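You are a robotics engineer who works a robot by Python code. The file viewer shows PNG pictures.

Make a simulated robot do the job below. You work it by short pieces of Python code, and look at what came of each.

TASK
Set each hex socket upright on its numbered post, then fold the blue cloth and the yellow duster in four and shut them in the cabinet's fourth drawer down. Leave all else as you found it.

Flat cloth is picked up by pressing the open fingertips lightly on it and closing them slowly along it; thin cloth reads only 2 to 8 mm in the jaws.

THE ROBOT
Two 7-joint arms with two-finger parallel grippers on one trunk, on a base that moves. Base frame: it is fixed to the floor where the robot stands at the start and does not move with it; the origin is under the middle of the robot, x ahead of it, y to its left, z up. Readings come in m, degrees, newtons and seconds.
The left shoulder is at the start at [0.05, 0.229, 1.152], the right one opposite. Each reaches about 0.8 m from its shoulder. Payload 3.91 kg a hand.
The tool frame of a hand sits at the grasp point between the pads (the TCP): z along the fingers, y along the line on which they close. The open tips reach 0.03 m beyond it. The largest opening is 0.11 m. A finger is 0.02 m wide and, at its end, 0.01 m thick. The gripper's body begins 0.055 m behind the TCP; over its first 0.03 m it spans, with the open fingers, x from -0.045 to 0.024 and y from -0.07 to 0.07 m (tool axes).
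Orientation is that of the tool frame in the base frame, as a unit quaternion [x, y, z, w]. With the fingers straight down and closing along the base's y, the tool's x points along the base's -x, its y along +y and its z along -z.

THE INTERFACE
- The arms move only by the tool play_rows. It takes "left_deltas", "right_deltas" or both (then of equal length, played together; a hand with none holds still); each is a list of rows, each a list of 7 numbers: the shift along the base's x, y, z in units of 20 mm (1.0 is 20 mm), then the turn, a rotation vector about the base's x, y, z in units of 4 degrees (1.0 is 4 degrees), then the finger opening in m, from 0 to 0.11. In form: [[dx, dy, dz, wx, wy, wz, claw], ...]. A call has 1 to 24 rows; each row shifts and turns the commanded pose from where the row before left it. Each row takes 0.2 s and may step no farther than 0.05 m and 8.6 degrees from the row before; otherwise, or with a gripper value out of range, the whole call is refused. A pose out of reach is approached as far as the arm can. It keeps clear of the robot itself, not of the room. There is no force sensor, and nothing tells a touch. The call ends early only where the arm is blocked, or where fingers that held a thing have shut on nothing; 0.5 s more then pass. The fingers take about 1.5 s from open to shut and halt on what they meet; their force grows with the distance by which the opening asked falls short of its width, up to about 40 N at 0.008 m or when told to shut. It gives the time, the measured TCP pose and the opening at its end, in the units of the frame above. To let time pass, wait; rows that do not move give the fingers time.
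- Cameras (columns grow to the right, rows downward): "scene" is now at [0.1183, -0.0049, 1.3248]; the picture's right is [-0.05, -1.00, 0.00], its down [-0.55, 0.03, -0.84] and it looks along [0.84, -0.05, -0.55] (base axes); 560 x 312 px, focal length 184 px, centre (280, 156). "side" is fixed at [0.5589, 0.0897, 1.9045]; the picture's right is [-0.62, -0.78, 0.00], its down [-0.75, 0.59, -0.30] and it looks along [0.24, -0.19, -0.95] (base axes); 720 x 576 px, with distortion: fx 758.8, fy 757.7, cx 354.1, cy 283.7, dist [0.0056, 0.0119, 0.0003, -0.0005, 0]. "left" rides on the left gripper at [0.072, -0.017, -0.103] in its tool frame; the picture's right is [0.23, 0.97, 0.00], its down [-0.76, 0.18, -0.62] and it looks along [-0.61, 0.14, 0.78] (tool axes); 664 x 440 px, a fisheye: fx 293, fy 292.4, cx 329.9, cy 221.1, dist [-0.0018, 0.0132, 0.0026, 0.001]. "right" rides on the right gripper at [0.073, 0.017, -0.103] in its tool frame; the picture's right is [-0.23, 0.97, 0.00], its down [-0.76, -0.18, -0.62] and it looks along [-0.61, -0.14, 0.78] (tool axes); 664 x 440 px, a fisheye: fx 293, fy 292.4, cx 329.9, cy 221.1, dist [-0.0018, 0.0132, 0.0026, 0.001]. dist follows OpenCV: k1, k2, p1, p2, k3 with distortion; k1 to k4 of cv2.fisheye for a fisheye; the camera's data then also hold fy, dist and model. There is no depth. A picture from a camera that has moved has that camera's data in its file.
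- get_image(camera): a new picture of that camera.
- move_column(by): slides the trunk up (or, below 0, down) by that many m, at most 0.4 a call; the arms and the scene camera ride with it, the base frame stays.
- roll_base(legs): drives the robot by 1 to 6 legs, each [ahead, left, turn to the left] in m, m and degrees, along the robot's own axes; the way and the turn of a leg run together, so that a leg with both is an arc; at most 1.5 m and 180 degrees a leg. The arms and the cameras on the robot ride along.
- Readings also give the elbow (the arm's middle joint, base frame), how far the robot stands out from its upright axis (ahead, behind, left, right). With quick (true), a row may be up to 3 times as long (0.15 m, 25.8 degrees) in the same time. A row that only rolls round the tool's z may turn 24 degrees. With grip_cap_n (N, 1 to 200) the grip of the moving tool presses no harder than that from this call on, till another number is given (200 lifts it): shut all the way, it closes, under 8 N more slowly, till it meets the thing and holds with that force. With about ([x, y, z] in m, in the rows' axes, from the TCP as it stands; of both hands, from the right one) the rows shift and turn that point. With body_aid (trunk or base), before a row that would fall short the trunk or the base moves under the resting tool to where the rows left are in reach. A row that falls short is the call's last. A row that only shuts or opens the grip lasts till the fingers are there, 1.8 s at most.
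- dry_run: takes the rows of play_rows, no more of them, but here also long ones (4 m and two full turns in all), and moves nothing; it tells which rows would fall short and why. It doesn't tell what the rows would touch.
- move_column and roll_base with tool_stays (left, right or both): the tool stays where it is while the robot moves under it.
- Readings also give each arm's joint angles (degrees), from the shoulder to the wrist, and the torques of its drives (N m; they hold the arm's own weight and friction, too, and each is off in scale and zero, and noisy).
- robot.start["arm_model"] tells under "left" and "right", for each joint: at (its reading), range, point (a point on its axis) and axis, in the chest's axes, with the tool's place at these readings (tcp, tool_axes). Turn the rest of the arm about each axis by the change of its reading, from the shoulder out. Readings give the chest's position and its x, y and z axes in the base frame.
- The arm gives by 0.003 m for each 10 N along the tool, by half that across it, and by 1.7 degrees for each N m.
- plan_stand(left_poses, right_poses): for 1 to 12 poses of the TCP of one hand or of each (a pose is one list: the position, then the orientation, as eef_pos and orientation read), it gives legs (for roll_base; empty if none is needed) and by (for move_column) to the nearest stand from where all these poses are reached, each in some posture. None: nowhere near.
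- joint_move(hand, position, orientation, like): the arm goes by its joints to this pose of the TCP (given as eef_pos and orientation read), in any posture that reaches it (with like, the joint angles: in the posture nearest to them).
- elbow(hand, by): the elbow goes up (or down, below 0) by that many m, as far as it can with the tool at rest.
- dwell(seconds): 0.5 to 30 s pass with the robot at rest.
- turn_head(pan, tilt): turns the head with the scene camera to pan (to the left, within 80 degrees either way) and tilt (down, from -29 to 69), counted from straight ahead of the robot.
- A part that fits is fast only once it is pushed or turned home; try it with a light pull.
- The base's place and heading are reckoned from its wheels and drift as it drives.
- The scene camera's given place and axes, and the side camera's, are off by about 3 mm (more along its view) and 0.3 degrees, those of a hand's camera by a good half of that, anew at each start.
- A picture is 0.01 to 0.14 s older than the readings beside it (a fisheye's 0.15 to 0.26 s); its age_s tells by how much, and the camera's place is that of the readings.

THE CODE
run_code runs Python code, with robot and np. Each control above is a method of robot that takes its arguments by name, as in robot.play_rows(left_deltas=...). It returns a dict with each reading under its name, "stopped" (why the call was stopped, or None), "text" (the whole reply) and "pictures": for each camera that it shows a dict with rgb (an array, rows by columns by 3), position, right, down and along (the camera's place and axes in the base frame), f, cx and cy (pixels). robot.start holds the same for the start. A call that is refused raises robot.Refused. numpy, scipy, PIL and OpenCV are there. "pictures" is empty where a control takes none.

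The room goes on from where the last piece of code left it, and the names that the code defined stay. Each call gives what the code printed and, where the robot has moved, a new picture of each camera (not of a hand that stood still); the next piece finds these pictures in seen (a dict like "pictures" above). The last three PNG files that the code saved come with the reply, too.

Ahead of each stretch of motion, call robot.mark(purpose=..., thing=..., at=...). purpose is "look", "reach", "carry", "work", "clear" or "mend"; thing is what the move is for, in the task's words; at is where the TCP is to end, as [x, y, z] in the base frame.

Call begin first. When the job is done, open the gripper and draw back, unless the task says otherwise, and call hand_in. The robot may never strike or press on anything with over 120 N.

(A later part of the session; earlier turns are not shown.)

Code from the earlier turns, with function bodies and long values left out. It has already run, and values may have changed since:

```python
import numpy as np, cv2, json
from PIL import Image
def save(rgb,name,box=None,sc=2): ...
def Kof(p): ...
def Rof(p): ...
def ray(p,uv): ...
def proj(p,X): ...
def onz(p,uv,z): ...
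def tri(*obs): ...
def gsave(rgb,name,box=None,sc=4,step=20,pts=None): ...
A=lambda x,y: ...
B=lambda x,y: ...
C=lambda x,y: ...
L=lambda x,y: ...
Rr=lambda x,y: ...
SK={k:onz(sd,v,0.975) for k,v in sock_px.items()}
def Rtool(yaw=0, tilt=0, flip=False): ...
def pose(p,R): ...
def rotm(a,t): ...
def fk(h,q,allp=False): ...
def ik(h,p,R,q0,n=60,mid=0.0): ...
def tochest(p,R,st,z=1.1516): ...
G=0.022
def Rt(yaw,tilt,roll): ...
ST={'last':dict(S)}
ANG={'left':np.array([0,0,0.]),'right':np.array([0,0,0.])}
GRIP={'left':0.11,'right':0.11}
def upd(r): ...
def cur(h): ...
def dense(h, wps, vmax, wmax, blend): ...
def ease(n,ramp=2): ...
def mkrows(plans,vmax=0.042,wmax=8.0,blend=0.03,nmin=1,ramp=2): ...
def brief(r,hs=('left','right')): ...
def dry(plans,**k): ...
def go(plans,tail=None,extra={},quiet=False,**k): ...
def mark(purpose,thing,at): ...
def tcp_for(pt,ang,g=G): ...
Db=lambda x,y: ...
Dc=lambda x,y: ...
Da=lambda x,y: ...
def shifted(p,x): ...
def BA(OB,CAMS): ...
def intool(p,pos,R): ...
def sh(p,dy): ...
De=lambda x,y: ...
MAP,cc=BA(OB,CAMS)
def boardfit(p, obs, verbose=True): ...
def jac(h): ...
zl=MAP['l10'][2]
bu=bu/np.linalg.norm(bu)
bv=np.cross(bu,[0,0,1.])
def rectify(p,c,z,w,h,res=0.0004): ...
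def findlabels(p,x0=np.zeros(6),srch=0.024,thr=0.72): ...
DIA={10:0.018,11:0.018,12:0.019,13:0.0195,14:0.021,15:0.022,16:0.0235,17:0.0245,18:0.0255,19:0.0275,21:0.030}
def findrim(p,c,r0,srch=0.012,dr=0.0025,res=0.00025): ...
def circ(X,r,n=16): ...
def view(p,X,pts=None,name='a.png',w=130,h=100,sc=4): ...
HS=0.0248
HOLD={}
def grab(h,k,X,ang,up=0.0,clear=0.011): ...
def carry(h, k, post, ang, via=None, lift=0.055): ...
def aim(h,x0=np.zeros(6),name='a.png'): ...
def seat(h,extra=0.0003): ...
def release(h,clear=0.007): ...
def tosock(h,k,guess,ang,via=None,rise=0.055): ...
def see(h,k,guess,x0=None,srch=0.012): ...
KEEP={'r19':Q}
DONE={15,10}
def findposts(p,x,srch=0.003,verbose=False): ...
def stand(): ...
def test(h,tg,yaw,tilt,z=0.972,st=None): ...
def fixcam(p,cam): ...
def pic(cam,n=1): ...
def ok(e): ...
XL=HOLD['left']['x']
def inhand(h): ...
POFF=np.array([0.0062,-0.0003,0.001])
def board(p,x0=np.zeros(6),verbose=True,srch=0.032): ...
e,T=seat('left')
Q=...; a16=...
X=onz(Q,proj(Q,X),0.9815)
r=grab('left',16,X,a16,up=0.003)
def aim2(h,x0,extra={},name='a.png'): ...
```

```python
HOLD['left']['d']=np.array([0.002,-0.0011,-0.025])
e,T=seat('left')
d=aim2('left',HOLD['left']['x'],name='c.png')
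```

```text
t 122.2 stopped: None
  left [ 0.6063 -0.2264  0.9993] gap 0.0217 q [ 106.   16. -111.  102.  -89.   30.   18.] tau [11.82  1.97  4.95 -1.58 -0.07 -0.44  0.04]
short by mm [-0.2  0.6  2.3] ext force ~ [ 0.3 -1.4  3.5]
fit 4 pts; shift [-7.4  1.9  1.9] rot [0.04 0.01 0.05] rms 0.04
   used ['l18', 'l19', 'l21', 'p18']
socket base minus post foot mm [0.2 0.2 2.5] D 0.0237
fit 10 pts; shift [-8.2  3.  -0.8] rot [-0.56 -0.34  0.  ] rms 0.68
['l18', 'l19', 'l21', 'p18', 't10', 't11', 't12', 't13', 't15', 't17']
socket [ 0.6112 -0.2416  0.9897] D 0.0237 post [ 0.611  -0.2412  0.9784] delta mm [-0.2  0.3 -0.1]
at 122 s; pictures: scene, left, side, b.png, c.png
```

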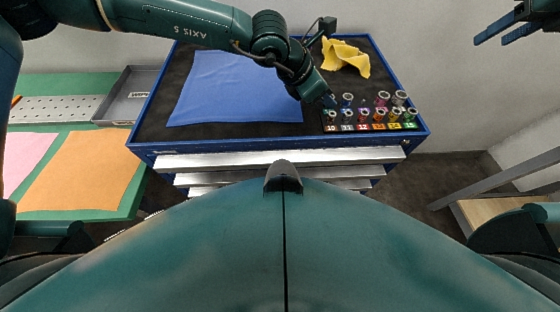

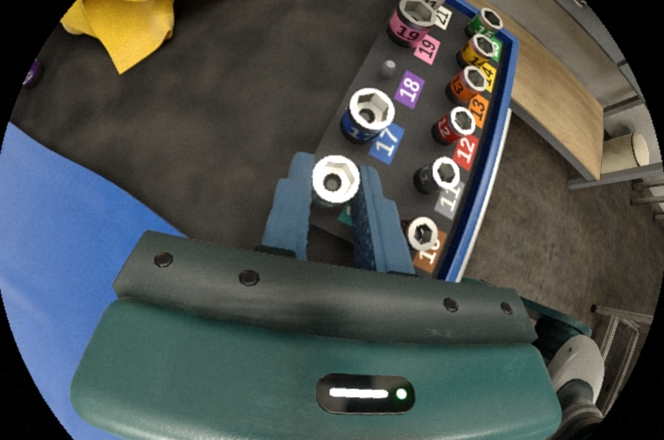

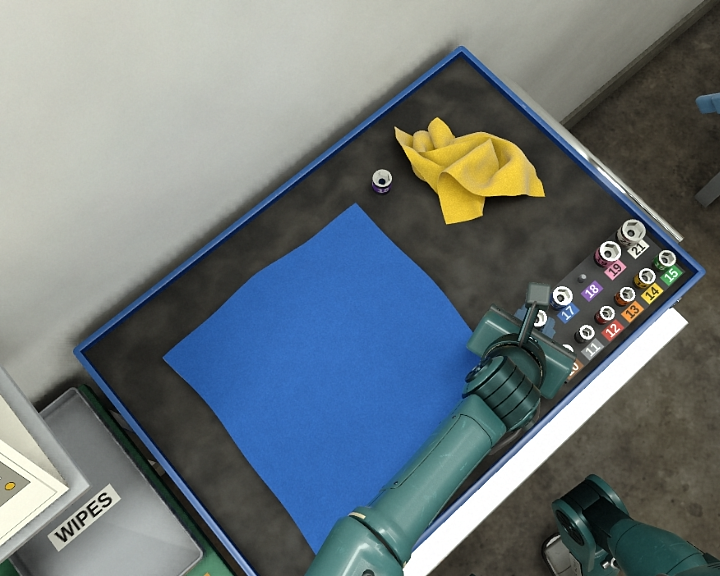

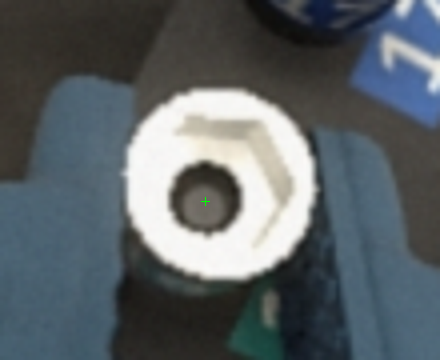

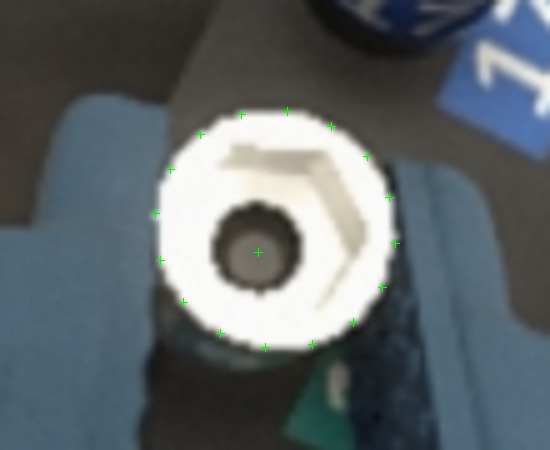

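```python
DONE.add(16); release('left')
a18=(-26,42,-180); gs=MAP['s18']+[0.003,0.002,0.001]
tosock('left',18,gs,a18)
X,rad,Q=see('left',18,gs); KEEP['l18']=Q
```

```text
left 11 rows; off mm [1.  0.2 0.2] deg [ 0.14  0.22 -0.34]
t 125.6 stopped: None
  left [ 0.8651 -0.2043  1.0332] gap 0.0437 q [  98.  -11. -110.   30.  -79.   46.   19.] tau [17.7   1.97  2.51 -2.59 -0.16 -0.76  0.07]
socket 18 [ 0.8793 -0.2125  0.9816] D 0.0261 score 2.6247194
at 126 s; pictures: scene, left, side, a.png
```

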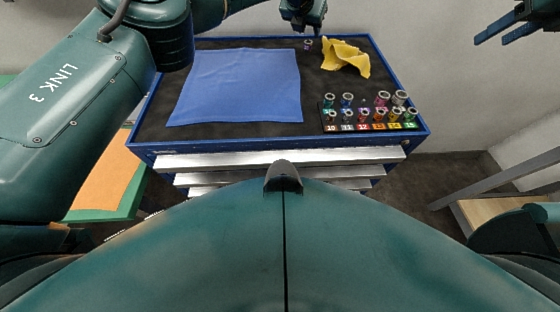

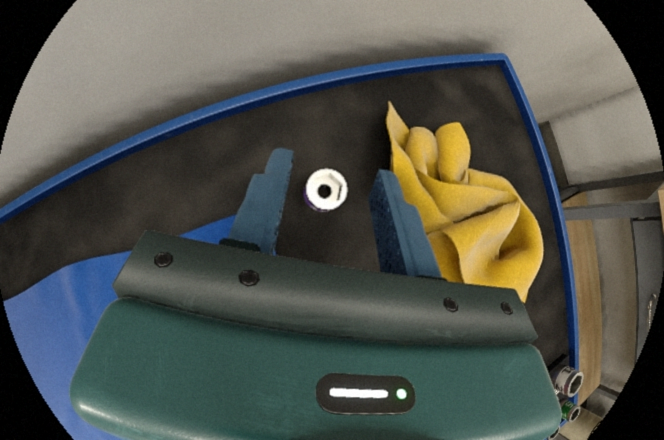

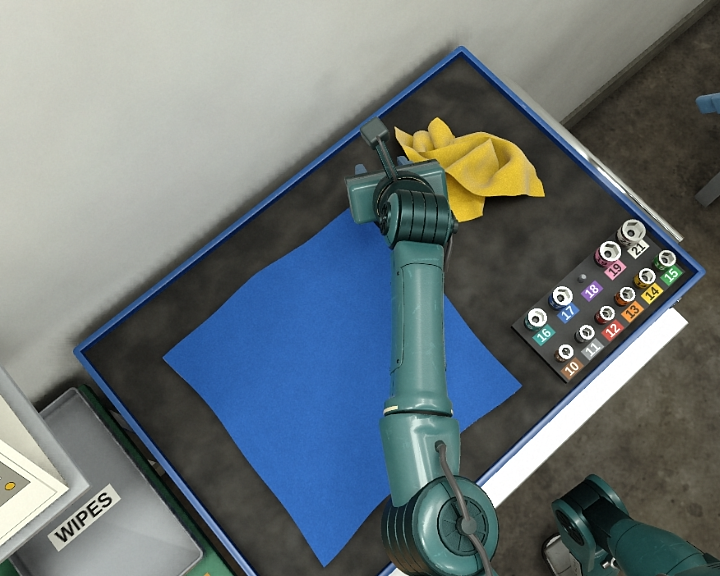

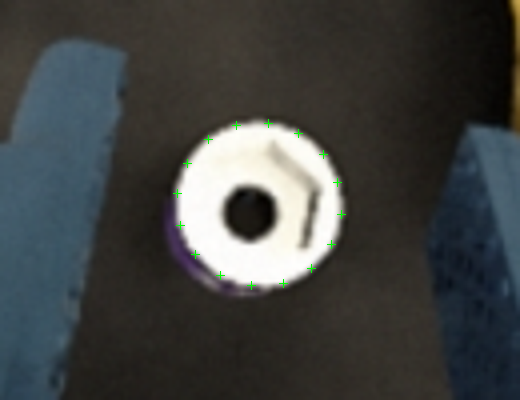

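```python
DIA[18]=0.0263
r=grab('left',18,X,a18,up=0.003); KEEP['l18b']=inhand('left')
if r['left_finger_gap']>0.02:
    aQ=(-84,42,-180)
    carry('left',18,MAP['p18']+POFF+[0.0005,0,-0.001],aQ,lift=0.065)
    d=aim2('left',XL)
```

```text
left 5 rows; off mm [-0.8 -0.6  0.1] deg [ 0.33 -0.3   0.15]
t 127.8 stopped: None
  left [ 0.8653 -0.2067  0.9924] gap 0.0241 q [  95.  -12. -113.   31.  -82.   42.   22.] tau [17.77  1.39  2.78 -2.9  -0.11 -0.62  0.03]
in hand [0.004  0.0002 0.0182] 0.02647050156401007
left 13 rows; off mm [-0.4 -0.  -0.8] deg [ 0.1   0.06 -0.2 ]
t 130.9 stopped: None
  left [ 0.6127 -0.3134  1.0207] gap 0.0241 q [ 99.   2. -99.  81. -74.  42.  -9.] tau [15.17  2.    6.7  -1.46  0.06 -0.9   0.06]
fit 5 pts; shift [-7.1  3.9 -1.5] rot [-0.21  0.25  0.73] rms 0.35
['t13', 't14', 't15', 't19', 't21']
socket [ 0.6147 -0.3298  1.0099] D 0.0265 post [ 0.6153 -0.3308  0.9793] delta mm [  0.6  -1.1 -19.5]
at 131 s; pictures: scene, left, side, a.png
```

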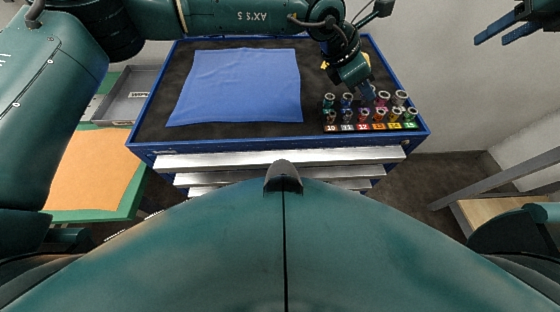

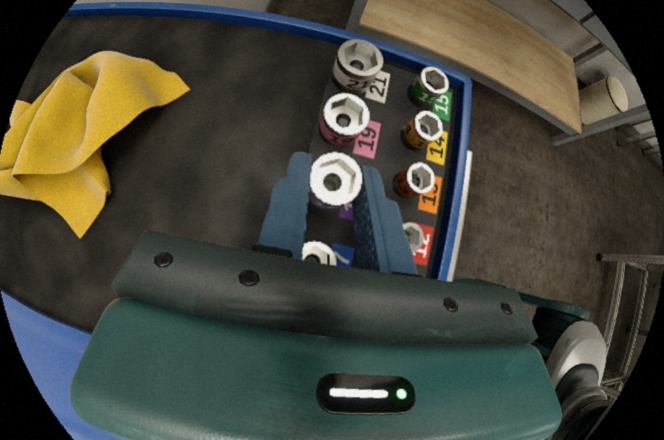

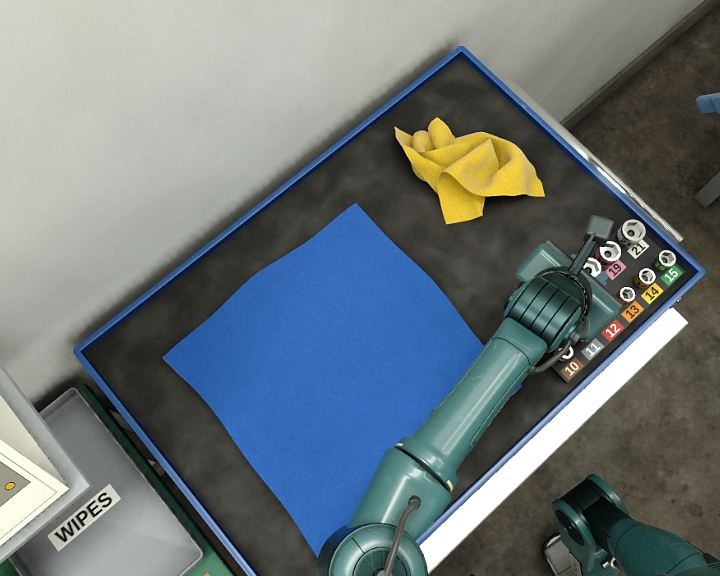

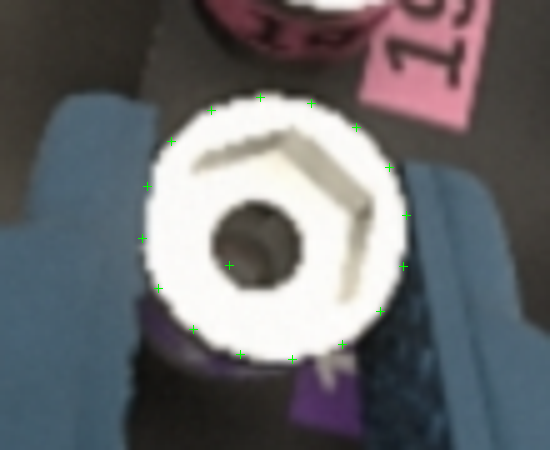

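```python
HOLD['left']['d']=np.array([0.0005,-0.0007,-0.020])
e,T=seat('left')
d=aim2('left',HOLD['left']['x'],name='c.png')
```

```text
t 132.5 stopped: None
  left [ 0.6127 -0.3139  1.0006] gap 0.0241 q [  97.    2. -100.   81.  -75.   40.  -10.] tau [14.39  2.39  6.68 -2.79 -0.14 -0.88 -0.06]
short by mm [-0.5  0.2  0.2] ext force ~ [-3.4  2.8  2.1]
no features; keeping last fit
socket base minus post foot mm [-0.8  0.6 -0.6] D 0.0265
fit 5 pts; shift [-6.9  3.9 -0.3] rot [-0.27  0.35  0.83] rms 0.4
['t13', 't14', 't15', 't19', 't21']
socket [ 0.6144 -0.3303  0.9898] D 0.0265 post [ 0.6152 -0.3307  0.978 ] delta mm [ 0.8 -0.4 -0.7]
at 133 s; pictures: scene, left, side, b.png, c.png
```

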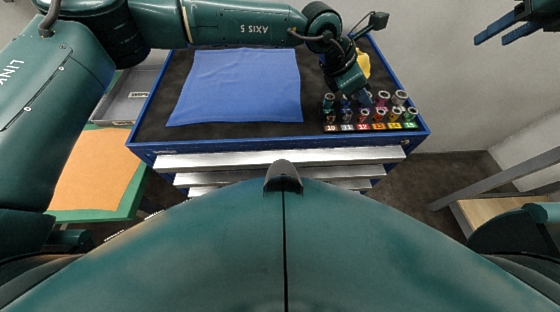

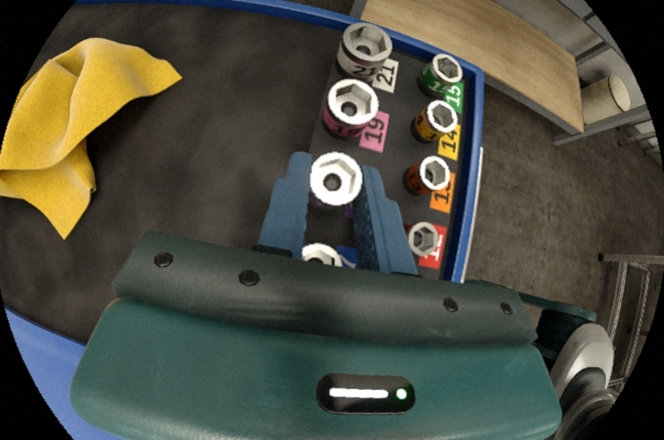

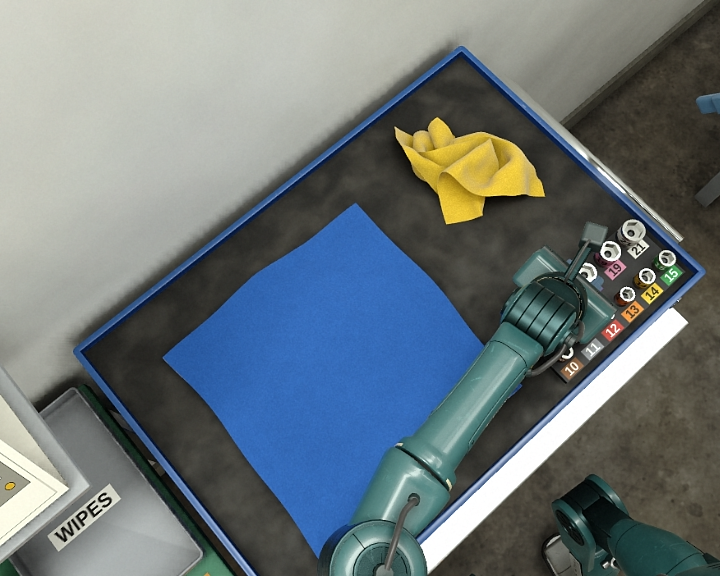

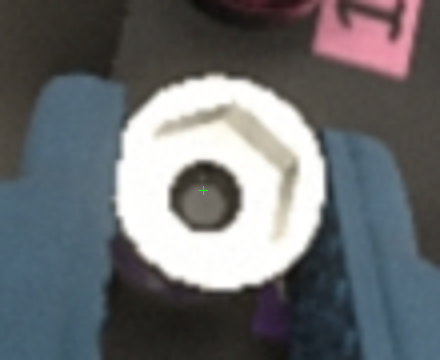

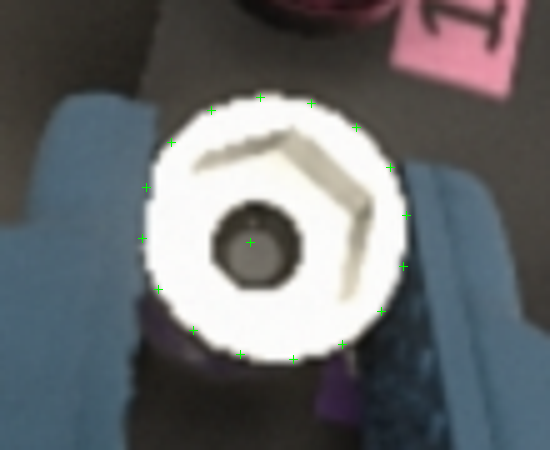

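```python
DONE.add(18); release('left')
CP=np.array([-0.0098,0,0.0295])
def tcp_c(pt,ang): return np.array(pt,float)-Rt(*ang)@CP
def contact(h):
    p,R=cur(h); return p+R@CP
print({k:MAP[k] for k in ('cFR','cFL','cBL','cBR')})
aLc=(2.7,30,-180); aRc=(2.7,32,180)
cl=MAP['cBL']-0.02*bv-0.036*bu+[0.003,0.001,0]; cr=MAP['cBR']-0.02*bv+0.036*bu+[0,0.003,0]
cl[2]=cr[2]=0.995
hl=tcp_c(cl,aLc); hr=tcp_c(cr,aRc); p,R=cur('left')
plan={'left':[(p+[0,0,0.06],ANG['left'].copy(),None,0.6),(hl+[-0.02,-0.02,0.03],aLc,0.046),(hl,aLc,0.046,0.6)],
      'right':[(hr+[-0.03,-0.09,0.065],aRc,0.046),(hr,aRc,0.046,0.6)]}
r=dry(plan)
if 'every row' in r['text']:
    mark("reach","blue cloth",hl); go(plan)
    QL=pic('left',2); QR=pic('right',2); KEEP['cl']=QL; KEEP['cr']=QR
    gsave(QL['rgb'],'a.png',(200,90,480,290),3,step=20); gsave(QR['rgb'],'b.png',(200,0,664,290),3,step=20)
```

```text
{'cFR': array([ 0.5528, -0.1762,  0.9611]), 'cFL': array([0.5395, 0.1469, 0.9611]), 'cBL': array([0.8622, 0.1533, 0.9611]), 'cBR': array([ 0.8754, -0.1688,  0.9611])}
17 rows; every row is in reach
left 17 rows; off mm [0.2 0.5 0.1] deg [-0.3  -0.02  0.18]
right 17 rows; off mm [-0.1 -0.1 -0.2] deg [-0.04  0.06 -0.09]
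t 137.0 stopped: None
  left [0.8408 0.1176 1.0255] gap 0.0465 q [ 111.   28. -122.   65.  -82.   54.   40.] tau [16.46 -0.7   4.97 -3.32 -0.09 -0.32  0.05]
  right [ 0.8463 -0.1313  1.025 ] gap 0.0465 q [ 103.   -1. -113.   46.  -87.   60.   48.] tau [17.85  1.82  3.65 -2.88 -0.47 -0.46 -0.03]
at 137 s; pictures: scene, right, left, side, a.png, b.png
```

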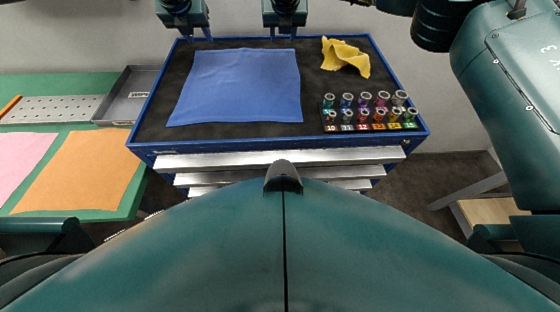

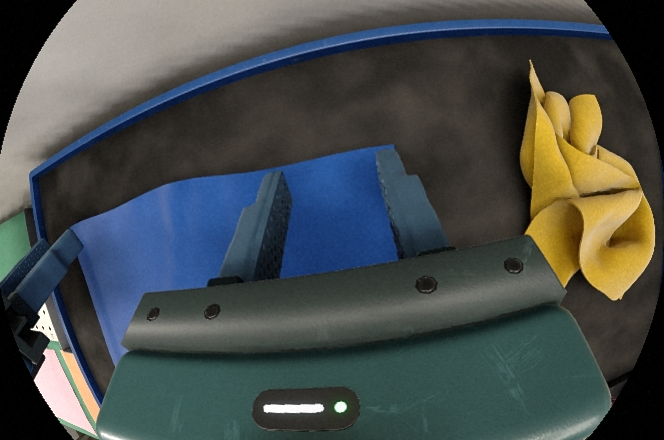

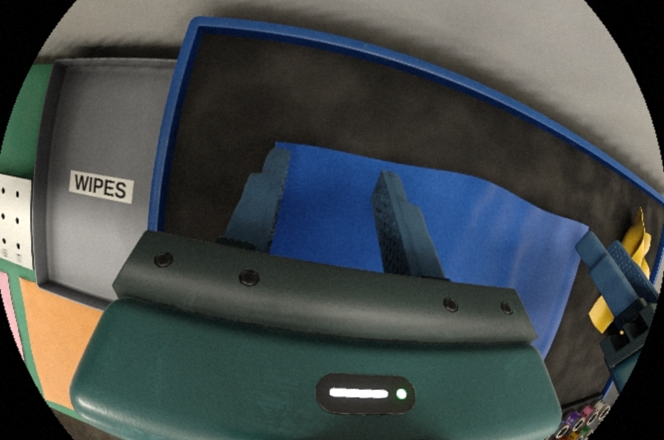

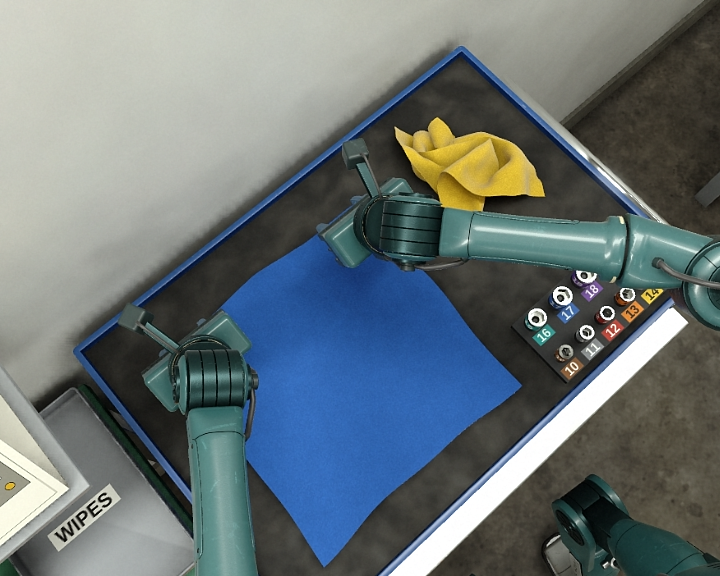

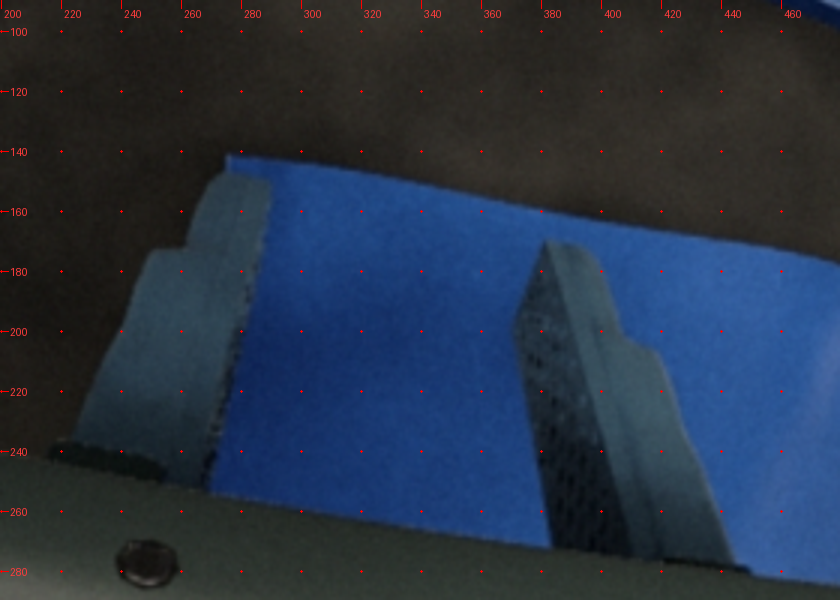

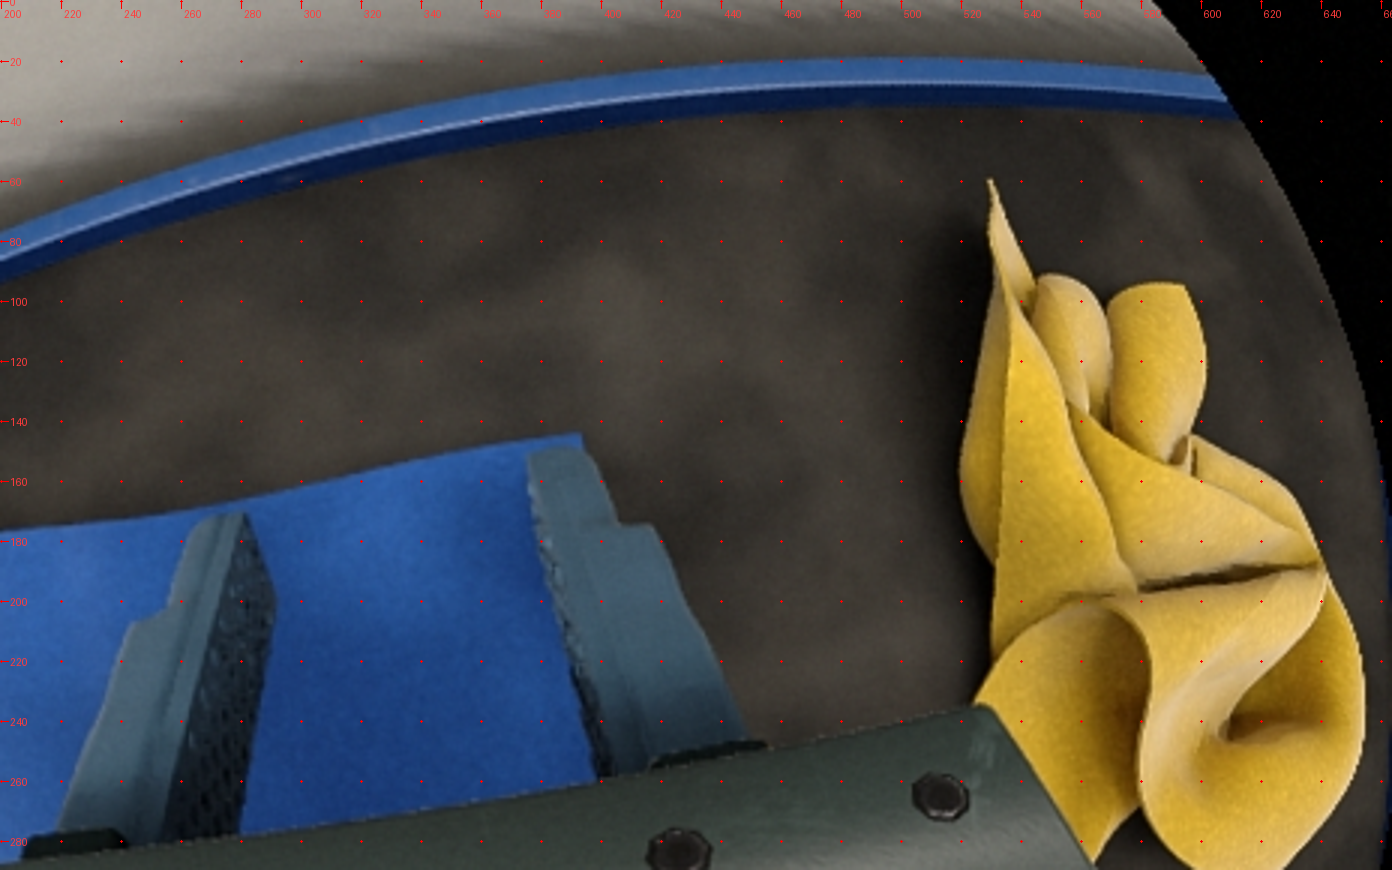

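```python
BLt=onz(QL,(275,141),0.961); BRt=onz(QR,(393.5,144),0.961); print(BLt,BRt)
cl=BLt-0.02*bv-0.037*bu; cr=BRt-0.02*bv+0.037*bu; cl[2]=cr[2]=0.957
tl=tcp_c(cl,aLc); tr=tcp_c(cr,aRc)
def forces(t0):
    for h in t0: print(h,'force ~',(-np.linalg.lstsq(jac(h)[:3].T,np.array(ST['last'][h+'_joint torques'])-t0[h],rcond=None)[0]).round(1),'contact pt',contact(h))
def taus(): return {h:np.array(ST['last'][h+'_joint torques']) for h in ('left','right')}
t0=taus()
mark("reach","blue cloth",tl)
go({'left':[(tl+[0,0,0.012],aLc,None),(tl,aLc,None,0.4)],'right':[(tr+[0,0,0.012],aRc,None),(tr,aRc,None,0.4)]},vmax=0.014,blend=0.006)
forces(t0)
```

```text
[0.8681 0.1562 0.961 ] [ 0.8772 -0.1697  0.961 ]
left 6 rows; off mm [-0.4 -1.1  3.3] deg [ 0.24 -0.48 -0.03]
right 6 rows; off mm [-0.4 -0.1  2.7] deg [ 0.2  -0.41 -0.02]
t 139.1 stopped: None
  left [0.8432 0.1169 0.9907] gap 0.0437 q [ 107.   28. -124.   65.  -85.   50.   41.] tau [13.07 -0.12  3.45 -2.11  0.18  0.    0.05]
  right [ 0.8478 -0.1341  0.9899] gap 0.0437 q [ 100.   -1. -115.   46.  -90.   56.   50.] tau [14.57  0.7   3.32 -2.05 -0.2   0.01 -0.07]
left force ~ [ 1.5 -0.5  4.9] contact pt [0.8497 0.1173 0.9603]
right force ~ [-0.3 -1.4  5. ] contact pt [ 0.8553 -0.1337  0.9597]
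at 139 s; pictures: scene, right, left, side
```

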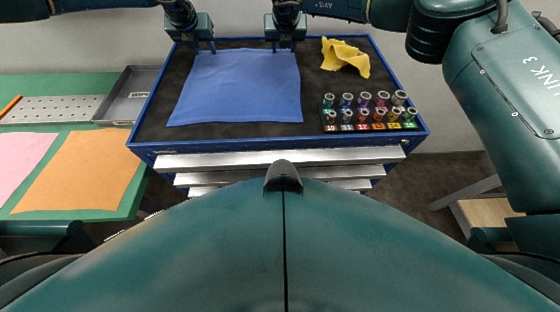

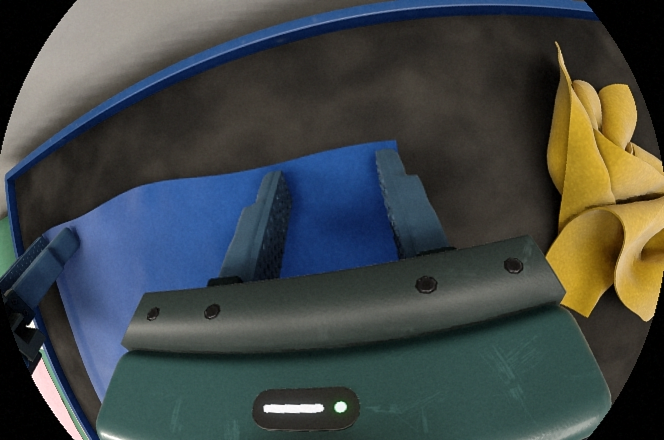

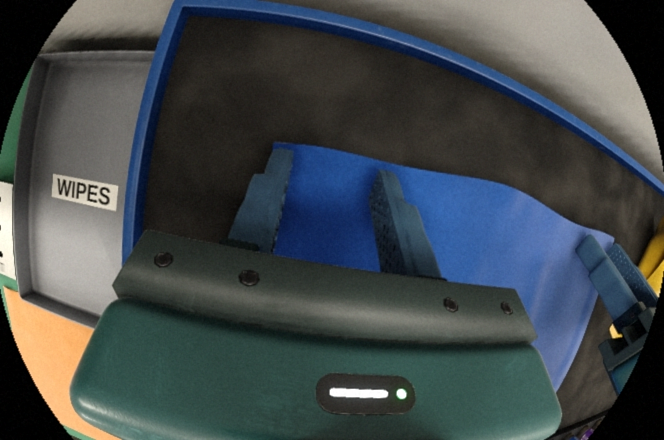

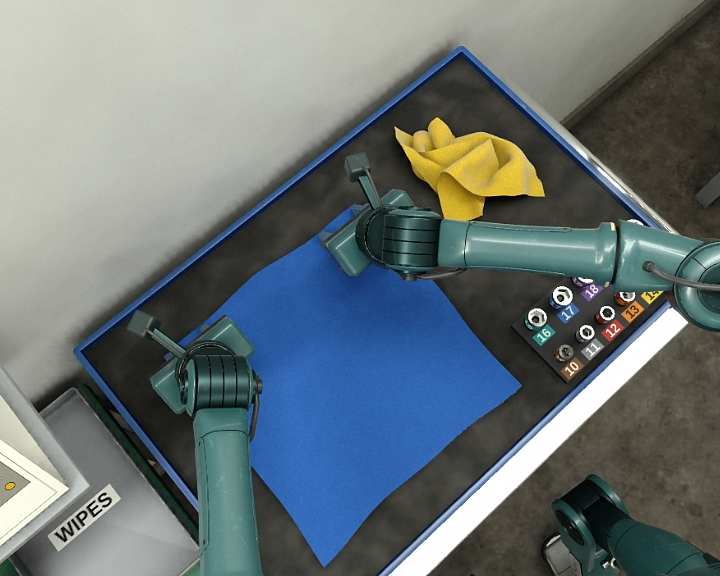

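```python
def pinch(dirs,step=0.005,dz=0.0,frac=0.5,cap=None):
    # dirs: hand -> unit vector along which the hand moves while shutting (or zeros)
    g0={h:ST['last'][h+'_finger_gap'] for h in dirs}; n=int(max((g-0.013)/step for g in g0.values()))+1; rows={}
    for h,dv in dirs.items():
        gs=np.linspace(g0[h],0.013,n+1)[1:]; dg=(g0[h]-0.013)/n; dv=np.array(dv,float); rw=[]
        for g in gs: rw.append(list(dv*dg*frac/0.02+[0,0,dz/n/0.02])+[0,0,0,g])
        rw.append(list(dv*0.006*frac/0.02)+[0,0,0,0.0]); rw.append(list(dv*0.003*frac/0.02)+[0,0,0,0.0]); rw.append([0]*6+[0.0])
        rows[h+'_deltas']=[[float(v) for v in a] for a in rw]; GRIP[h]=0.0
    r=upd(robot.play_rows(**rows,**({'grip_cap_n':cap} if cap else {}))); brief(r,list(dirs)); return r
mark("work","blue cloth",cur('left')[0]-0.02*bu)
r=pinch({'left':-bu,'right':bu},cap=25)
forces(t0)
QL=pic('left',2); QR=pic('right',2)
gsave(np.hstack([QL['rgb'][100:290,220:460],QR['rgb'][100:290,220:460]]),'a.png',None,3,step=0)
```

```text
t 141.9 stopped: None
  left [0.8437 0.0971 0.9909] gap 0.0049 q [ 108.   25. -125.   64.  -85.   50.   44.] tau [13.47 -0.04  3.35 -2.16  0.16 -0.06  0.04]
  right [ 0.8468 -0.115   0.9899] gap 0.0084 q [  99.   -4. -115.   43.  -90.   57.   50.] tau [15.05  0.2   3.21 -2.35  0.   -0.22 -0.07]
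left force ~ [ 1.7 -0.9  4.3] contact pt [0.8503 0.0975 0.9605]
right force ~ [-1.4 -2.3  4.7] contact pt [ 0.8544 -0.1147  0.9598]
at 142 s; pictures: scene, right, left, side, a.png
```

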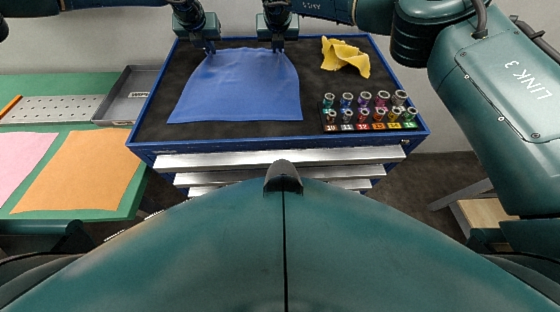

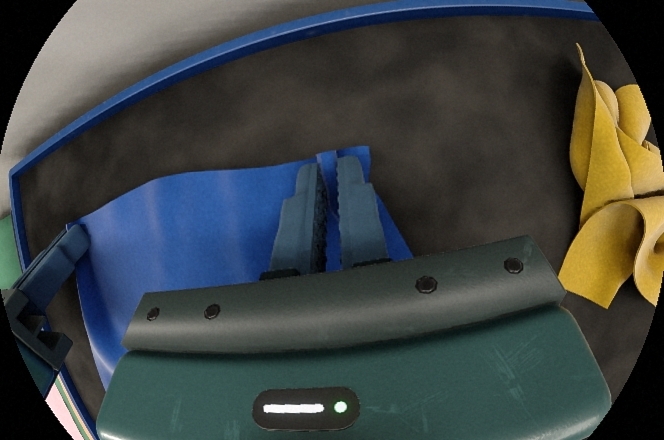

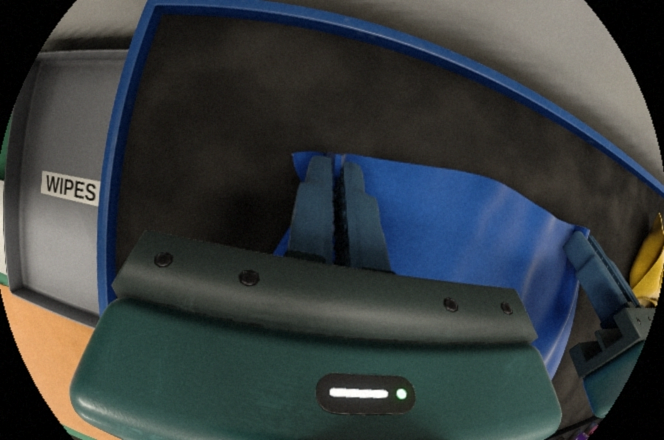

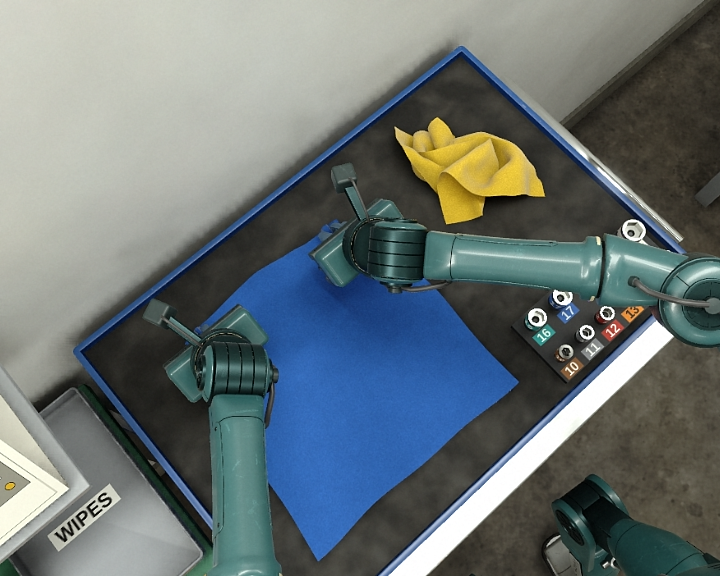

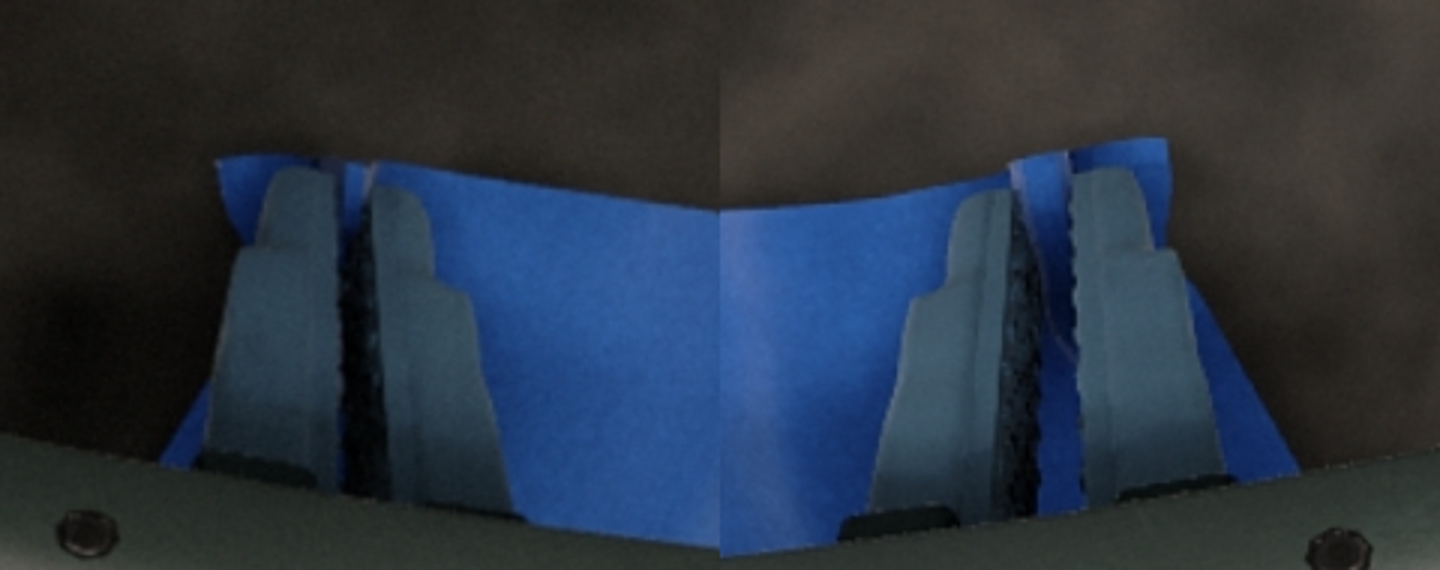

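```python
def side(n=2):
    return shifted(pic('side',n),cc['sd'])
def topview(p,name,z=0.961,c=(0.73,-0.11),w=0.72,h=0.52,res=0.0006,pts=None):
    from PIL import ImageDraw
    ys=c[1]+w/2-np.arange(int(w/res))*res; xs=c[0]+h/2-np.arange(int(h/res))*res; YY,XX=np.meshgrid(ys,xs)
    uv=proj(p,np.c_[XX.ravel(),YY.ravel(),np.full(XX.size,z)]).reshape(XX.shape+(2,)).astype(np.float32)
    im=Image.fromarray(cv2.remap(p['rgb'],uv[...,0],uv[...,1],cv2.INTER_CUBIC)); d=ImageDraw.Draw(im)
    f=lambda x,y:((ys[0]-y)/res,(xs[0]-x)/res)
    for y in np.arange(np.ceil(ys[-1]/0.05),ys[0]/0.05)*0.05:
        d.text((f(0,y)[0]-10,2),'%.2f'%y,fill=(255,60,60))
        for x in np.arange(np.ceil(xs[-1]/0.05),xs[0]/0.05)*0.05:
            a,b=f(x,y); d.ellipse([a-1.5,b-1.5,a+1.5,b+1.5],fill=(255,0,0))
    for x in np.arange(np.ceil(xs[-1]/0.05),xs[0]/0.05)*0.05: d.text((2,f(x,0)[1]-5),'%.2f'%x,fill=(255,60,60))
    for q in (pts or []):
        a,b=f(q[0],q[1]); d.line([a-5,b,a+5,b],fill=(0,255,0)); d.line([a,b-5,a,b+5],fill=(0,255,0))
    im.save(name)
Sd=side(); FL=onz(Sd,(319,560.5),0.961); FR=onz(Sd,(518,381.5),0.961); print(FL,FR)
plan={}
for h,a0,dv in (('left',aLc,FL-MAP['cBL']),('right',aRc,FR-MAP['cBR'])):
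    c0=contact(h); u=dv/np.linalg.norm(dv); print(h,dv)
    dv=np.array([dv[0],-0.0069,0]); u=dv/np.linalg.norm(dv); w=[]
    for s,z,t in ((0.03,1.028,0.15),(0.11,1.082,0.45),(0.19,1.06,0.8),(0.25,0.992,1.0)):
        a=(a0[0],a0[1]+(38-a0[1])*t,a0[2]); c=c0+u*s; c[2]=z; w.append((tcp_c(c,a),a,None))
    plan[h]=w
r=dry(plan,vmax=0.02,blend=0.04)
if 'every row' in r['text']:
    mark("work","blue cloth",plan['left'][-1][0]); go(plan,vmax=0.02,blend=0.04)
    topview(side(),'a.png',pts=[contact('left'),contact('right')])
```

```text
[0.5485 0.1473 0.961 ] [ 0.5593 -0.1756  0.961 ]
left [-0.3137 -0.0059 -0.0001]
right [-0.3162 -0.0068 -0.0001]
19 rows; every row is in reach
left 19 rows; off mm [ 0.5  0.3 -4. ] deg [ 0.14  0.66 -0.34]
right 19 rows; off mm [ 0.5  0.3 -2.6] deg [-0.08  0.55  0.31]
t 146.1 stopped: None
  left [0.5905 0.0918 1.0173] gap 0.0046 q [ 124.   57. -124.  136. -119.   69.   88.] tau [ 8.52 -2.22  4.76 -2.08 -0.41 -0.12 -0.02]
  right [ 0.5946 -0.1204  1.0187] gap 0.0084 q [ 124.   10. -118.  118. -107.   65.  109.] tau [11.12  1.3   5.   -2.82 -0.48  0.3  -0.04]
at 146 s; pictures: scene, right, left, side, a.png
```

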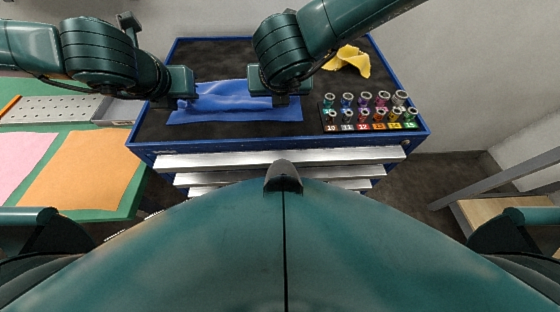

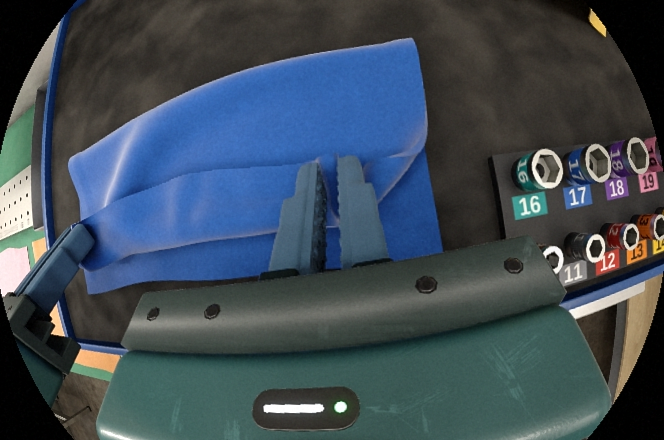

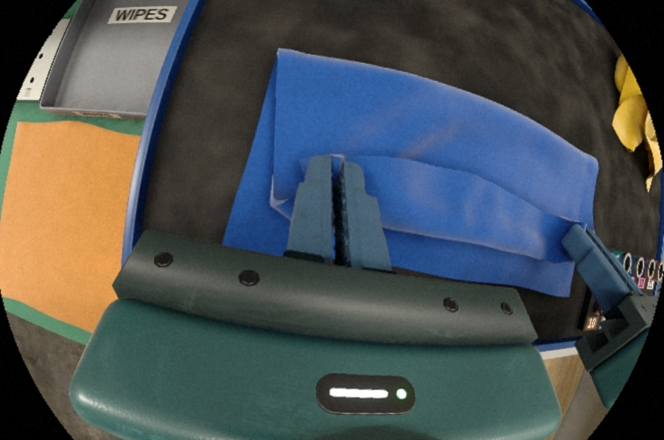

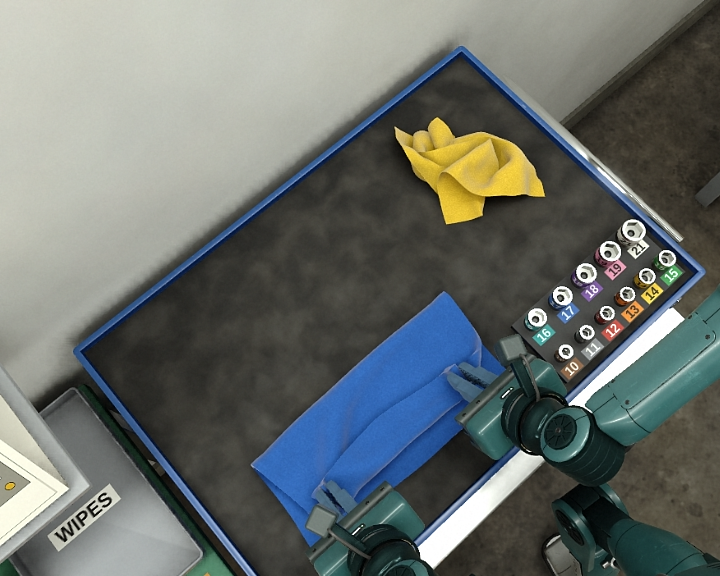

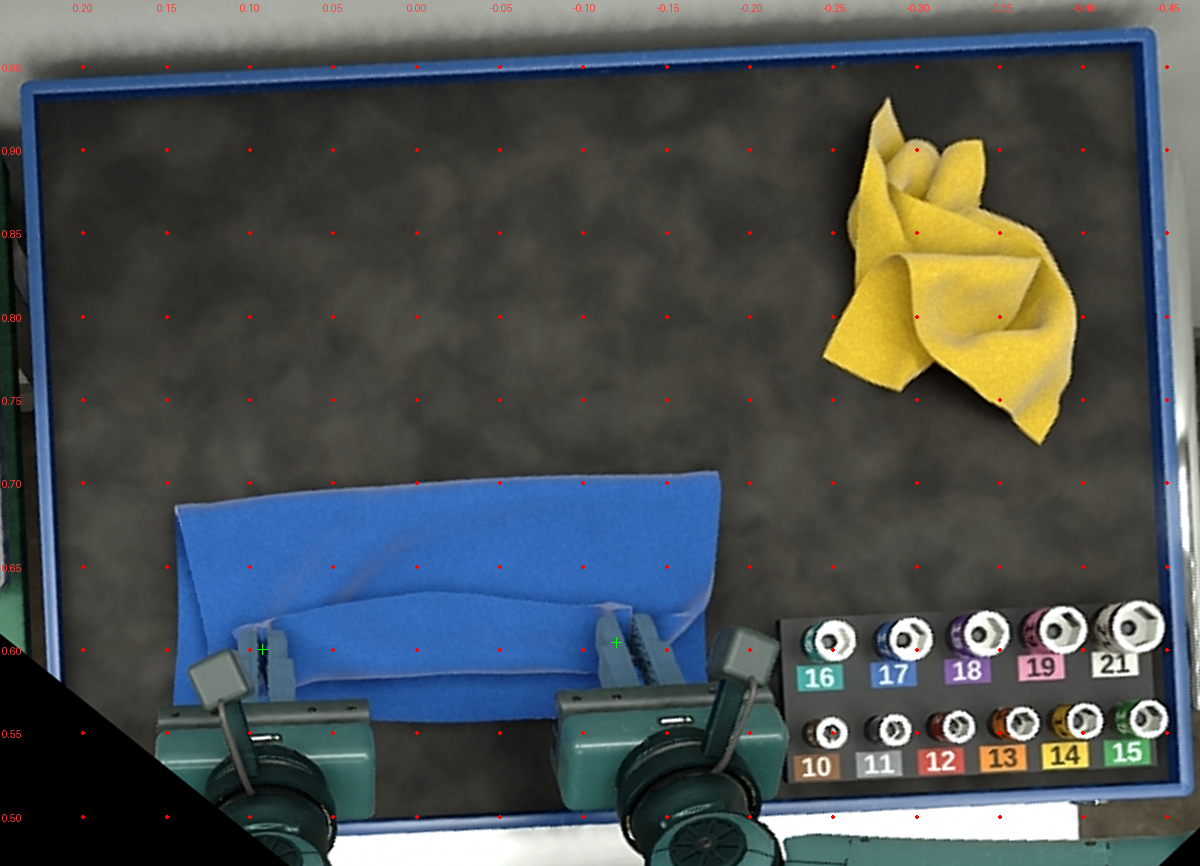

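```python
plan={}
for h,a0,ox in (('left',aLc,0.0),('right',aRc,0.009)):
    c0=contact(h); w=[]
    for x,z,t in ((0.66,1.045,42),(0.728,1.083,46),(0.70,1.05,50),(0.657,1.005,54),(0.624,1.0,55)):
        a=(a0[0],t,a0[2]); c=np.array([x+ox,c0[1]+(x+ox-c0[0])*0.022,z]); w.append((tcp_c(c,a),a,None))
    plan[h]=w
r=dry(plan,vmax=0.016,blend=0.012)
if 'every row' in r['text']:
    mark("mend","blue cloth",plan['left'][-1][0]); go(plan,vmax=0.016,blend=0.012)
    topview(side(),'a.png',c=(0.65,-0.02),w=0.5,h=0.3,res=0.0005,pts=[contact('left'),contact('right')])
```

```text
21 rows; every row is in reach
left 21 rows; off mm [0.7 0.2 0.3] deg [-0.15 -0.08  0.07]
right 21 rows; off mm [ 0.3  0.7 -0. ] deg [ 0.06 -0.18  0.17]
t 150.9 stopped: None
  left [0.6062 0.0921 1.0252] gap 0.0046 q [ 118.   58. -125.  141. -147.   73.  100.] tau [ 8.63 -2.24  4.75 -1.35 -0.6   0.08 -0.03]
  right [ 0.6148 -0.1194  1.0249] gap 0.0084 q [ 124.    6. -122.  121. -129.   73.  125.] tau [11.52  2.22  4.37 -2.38 -0.76  0.6  -0.08]
at 151 s; pictures: scene, right, left, side, a.png
```

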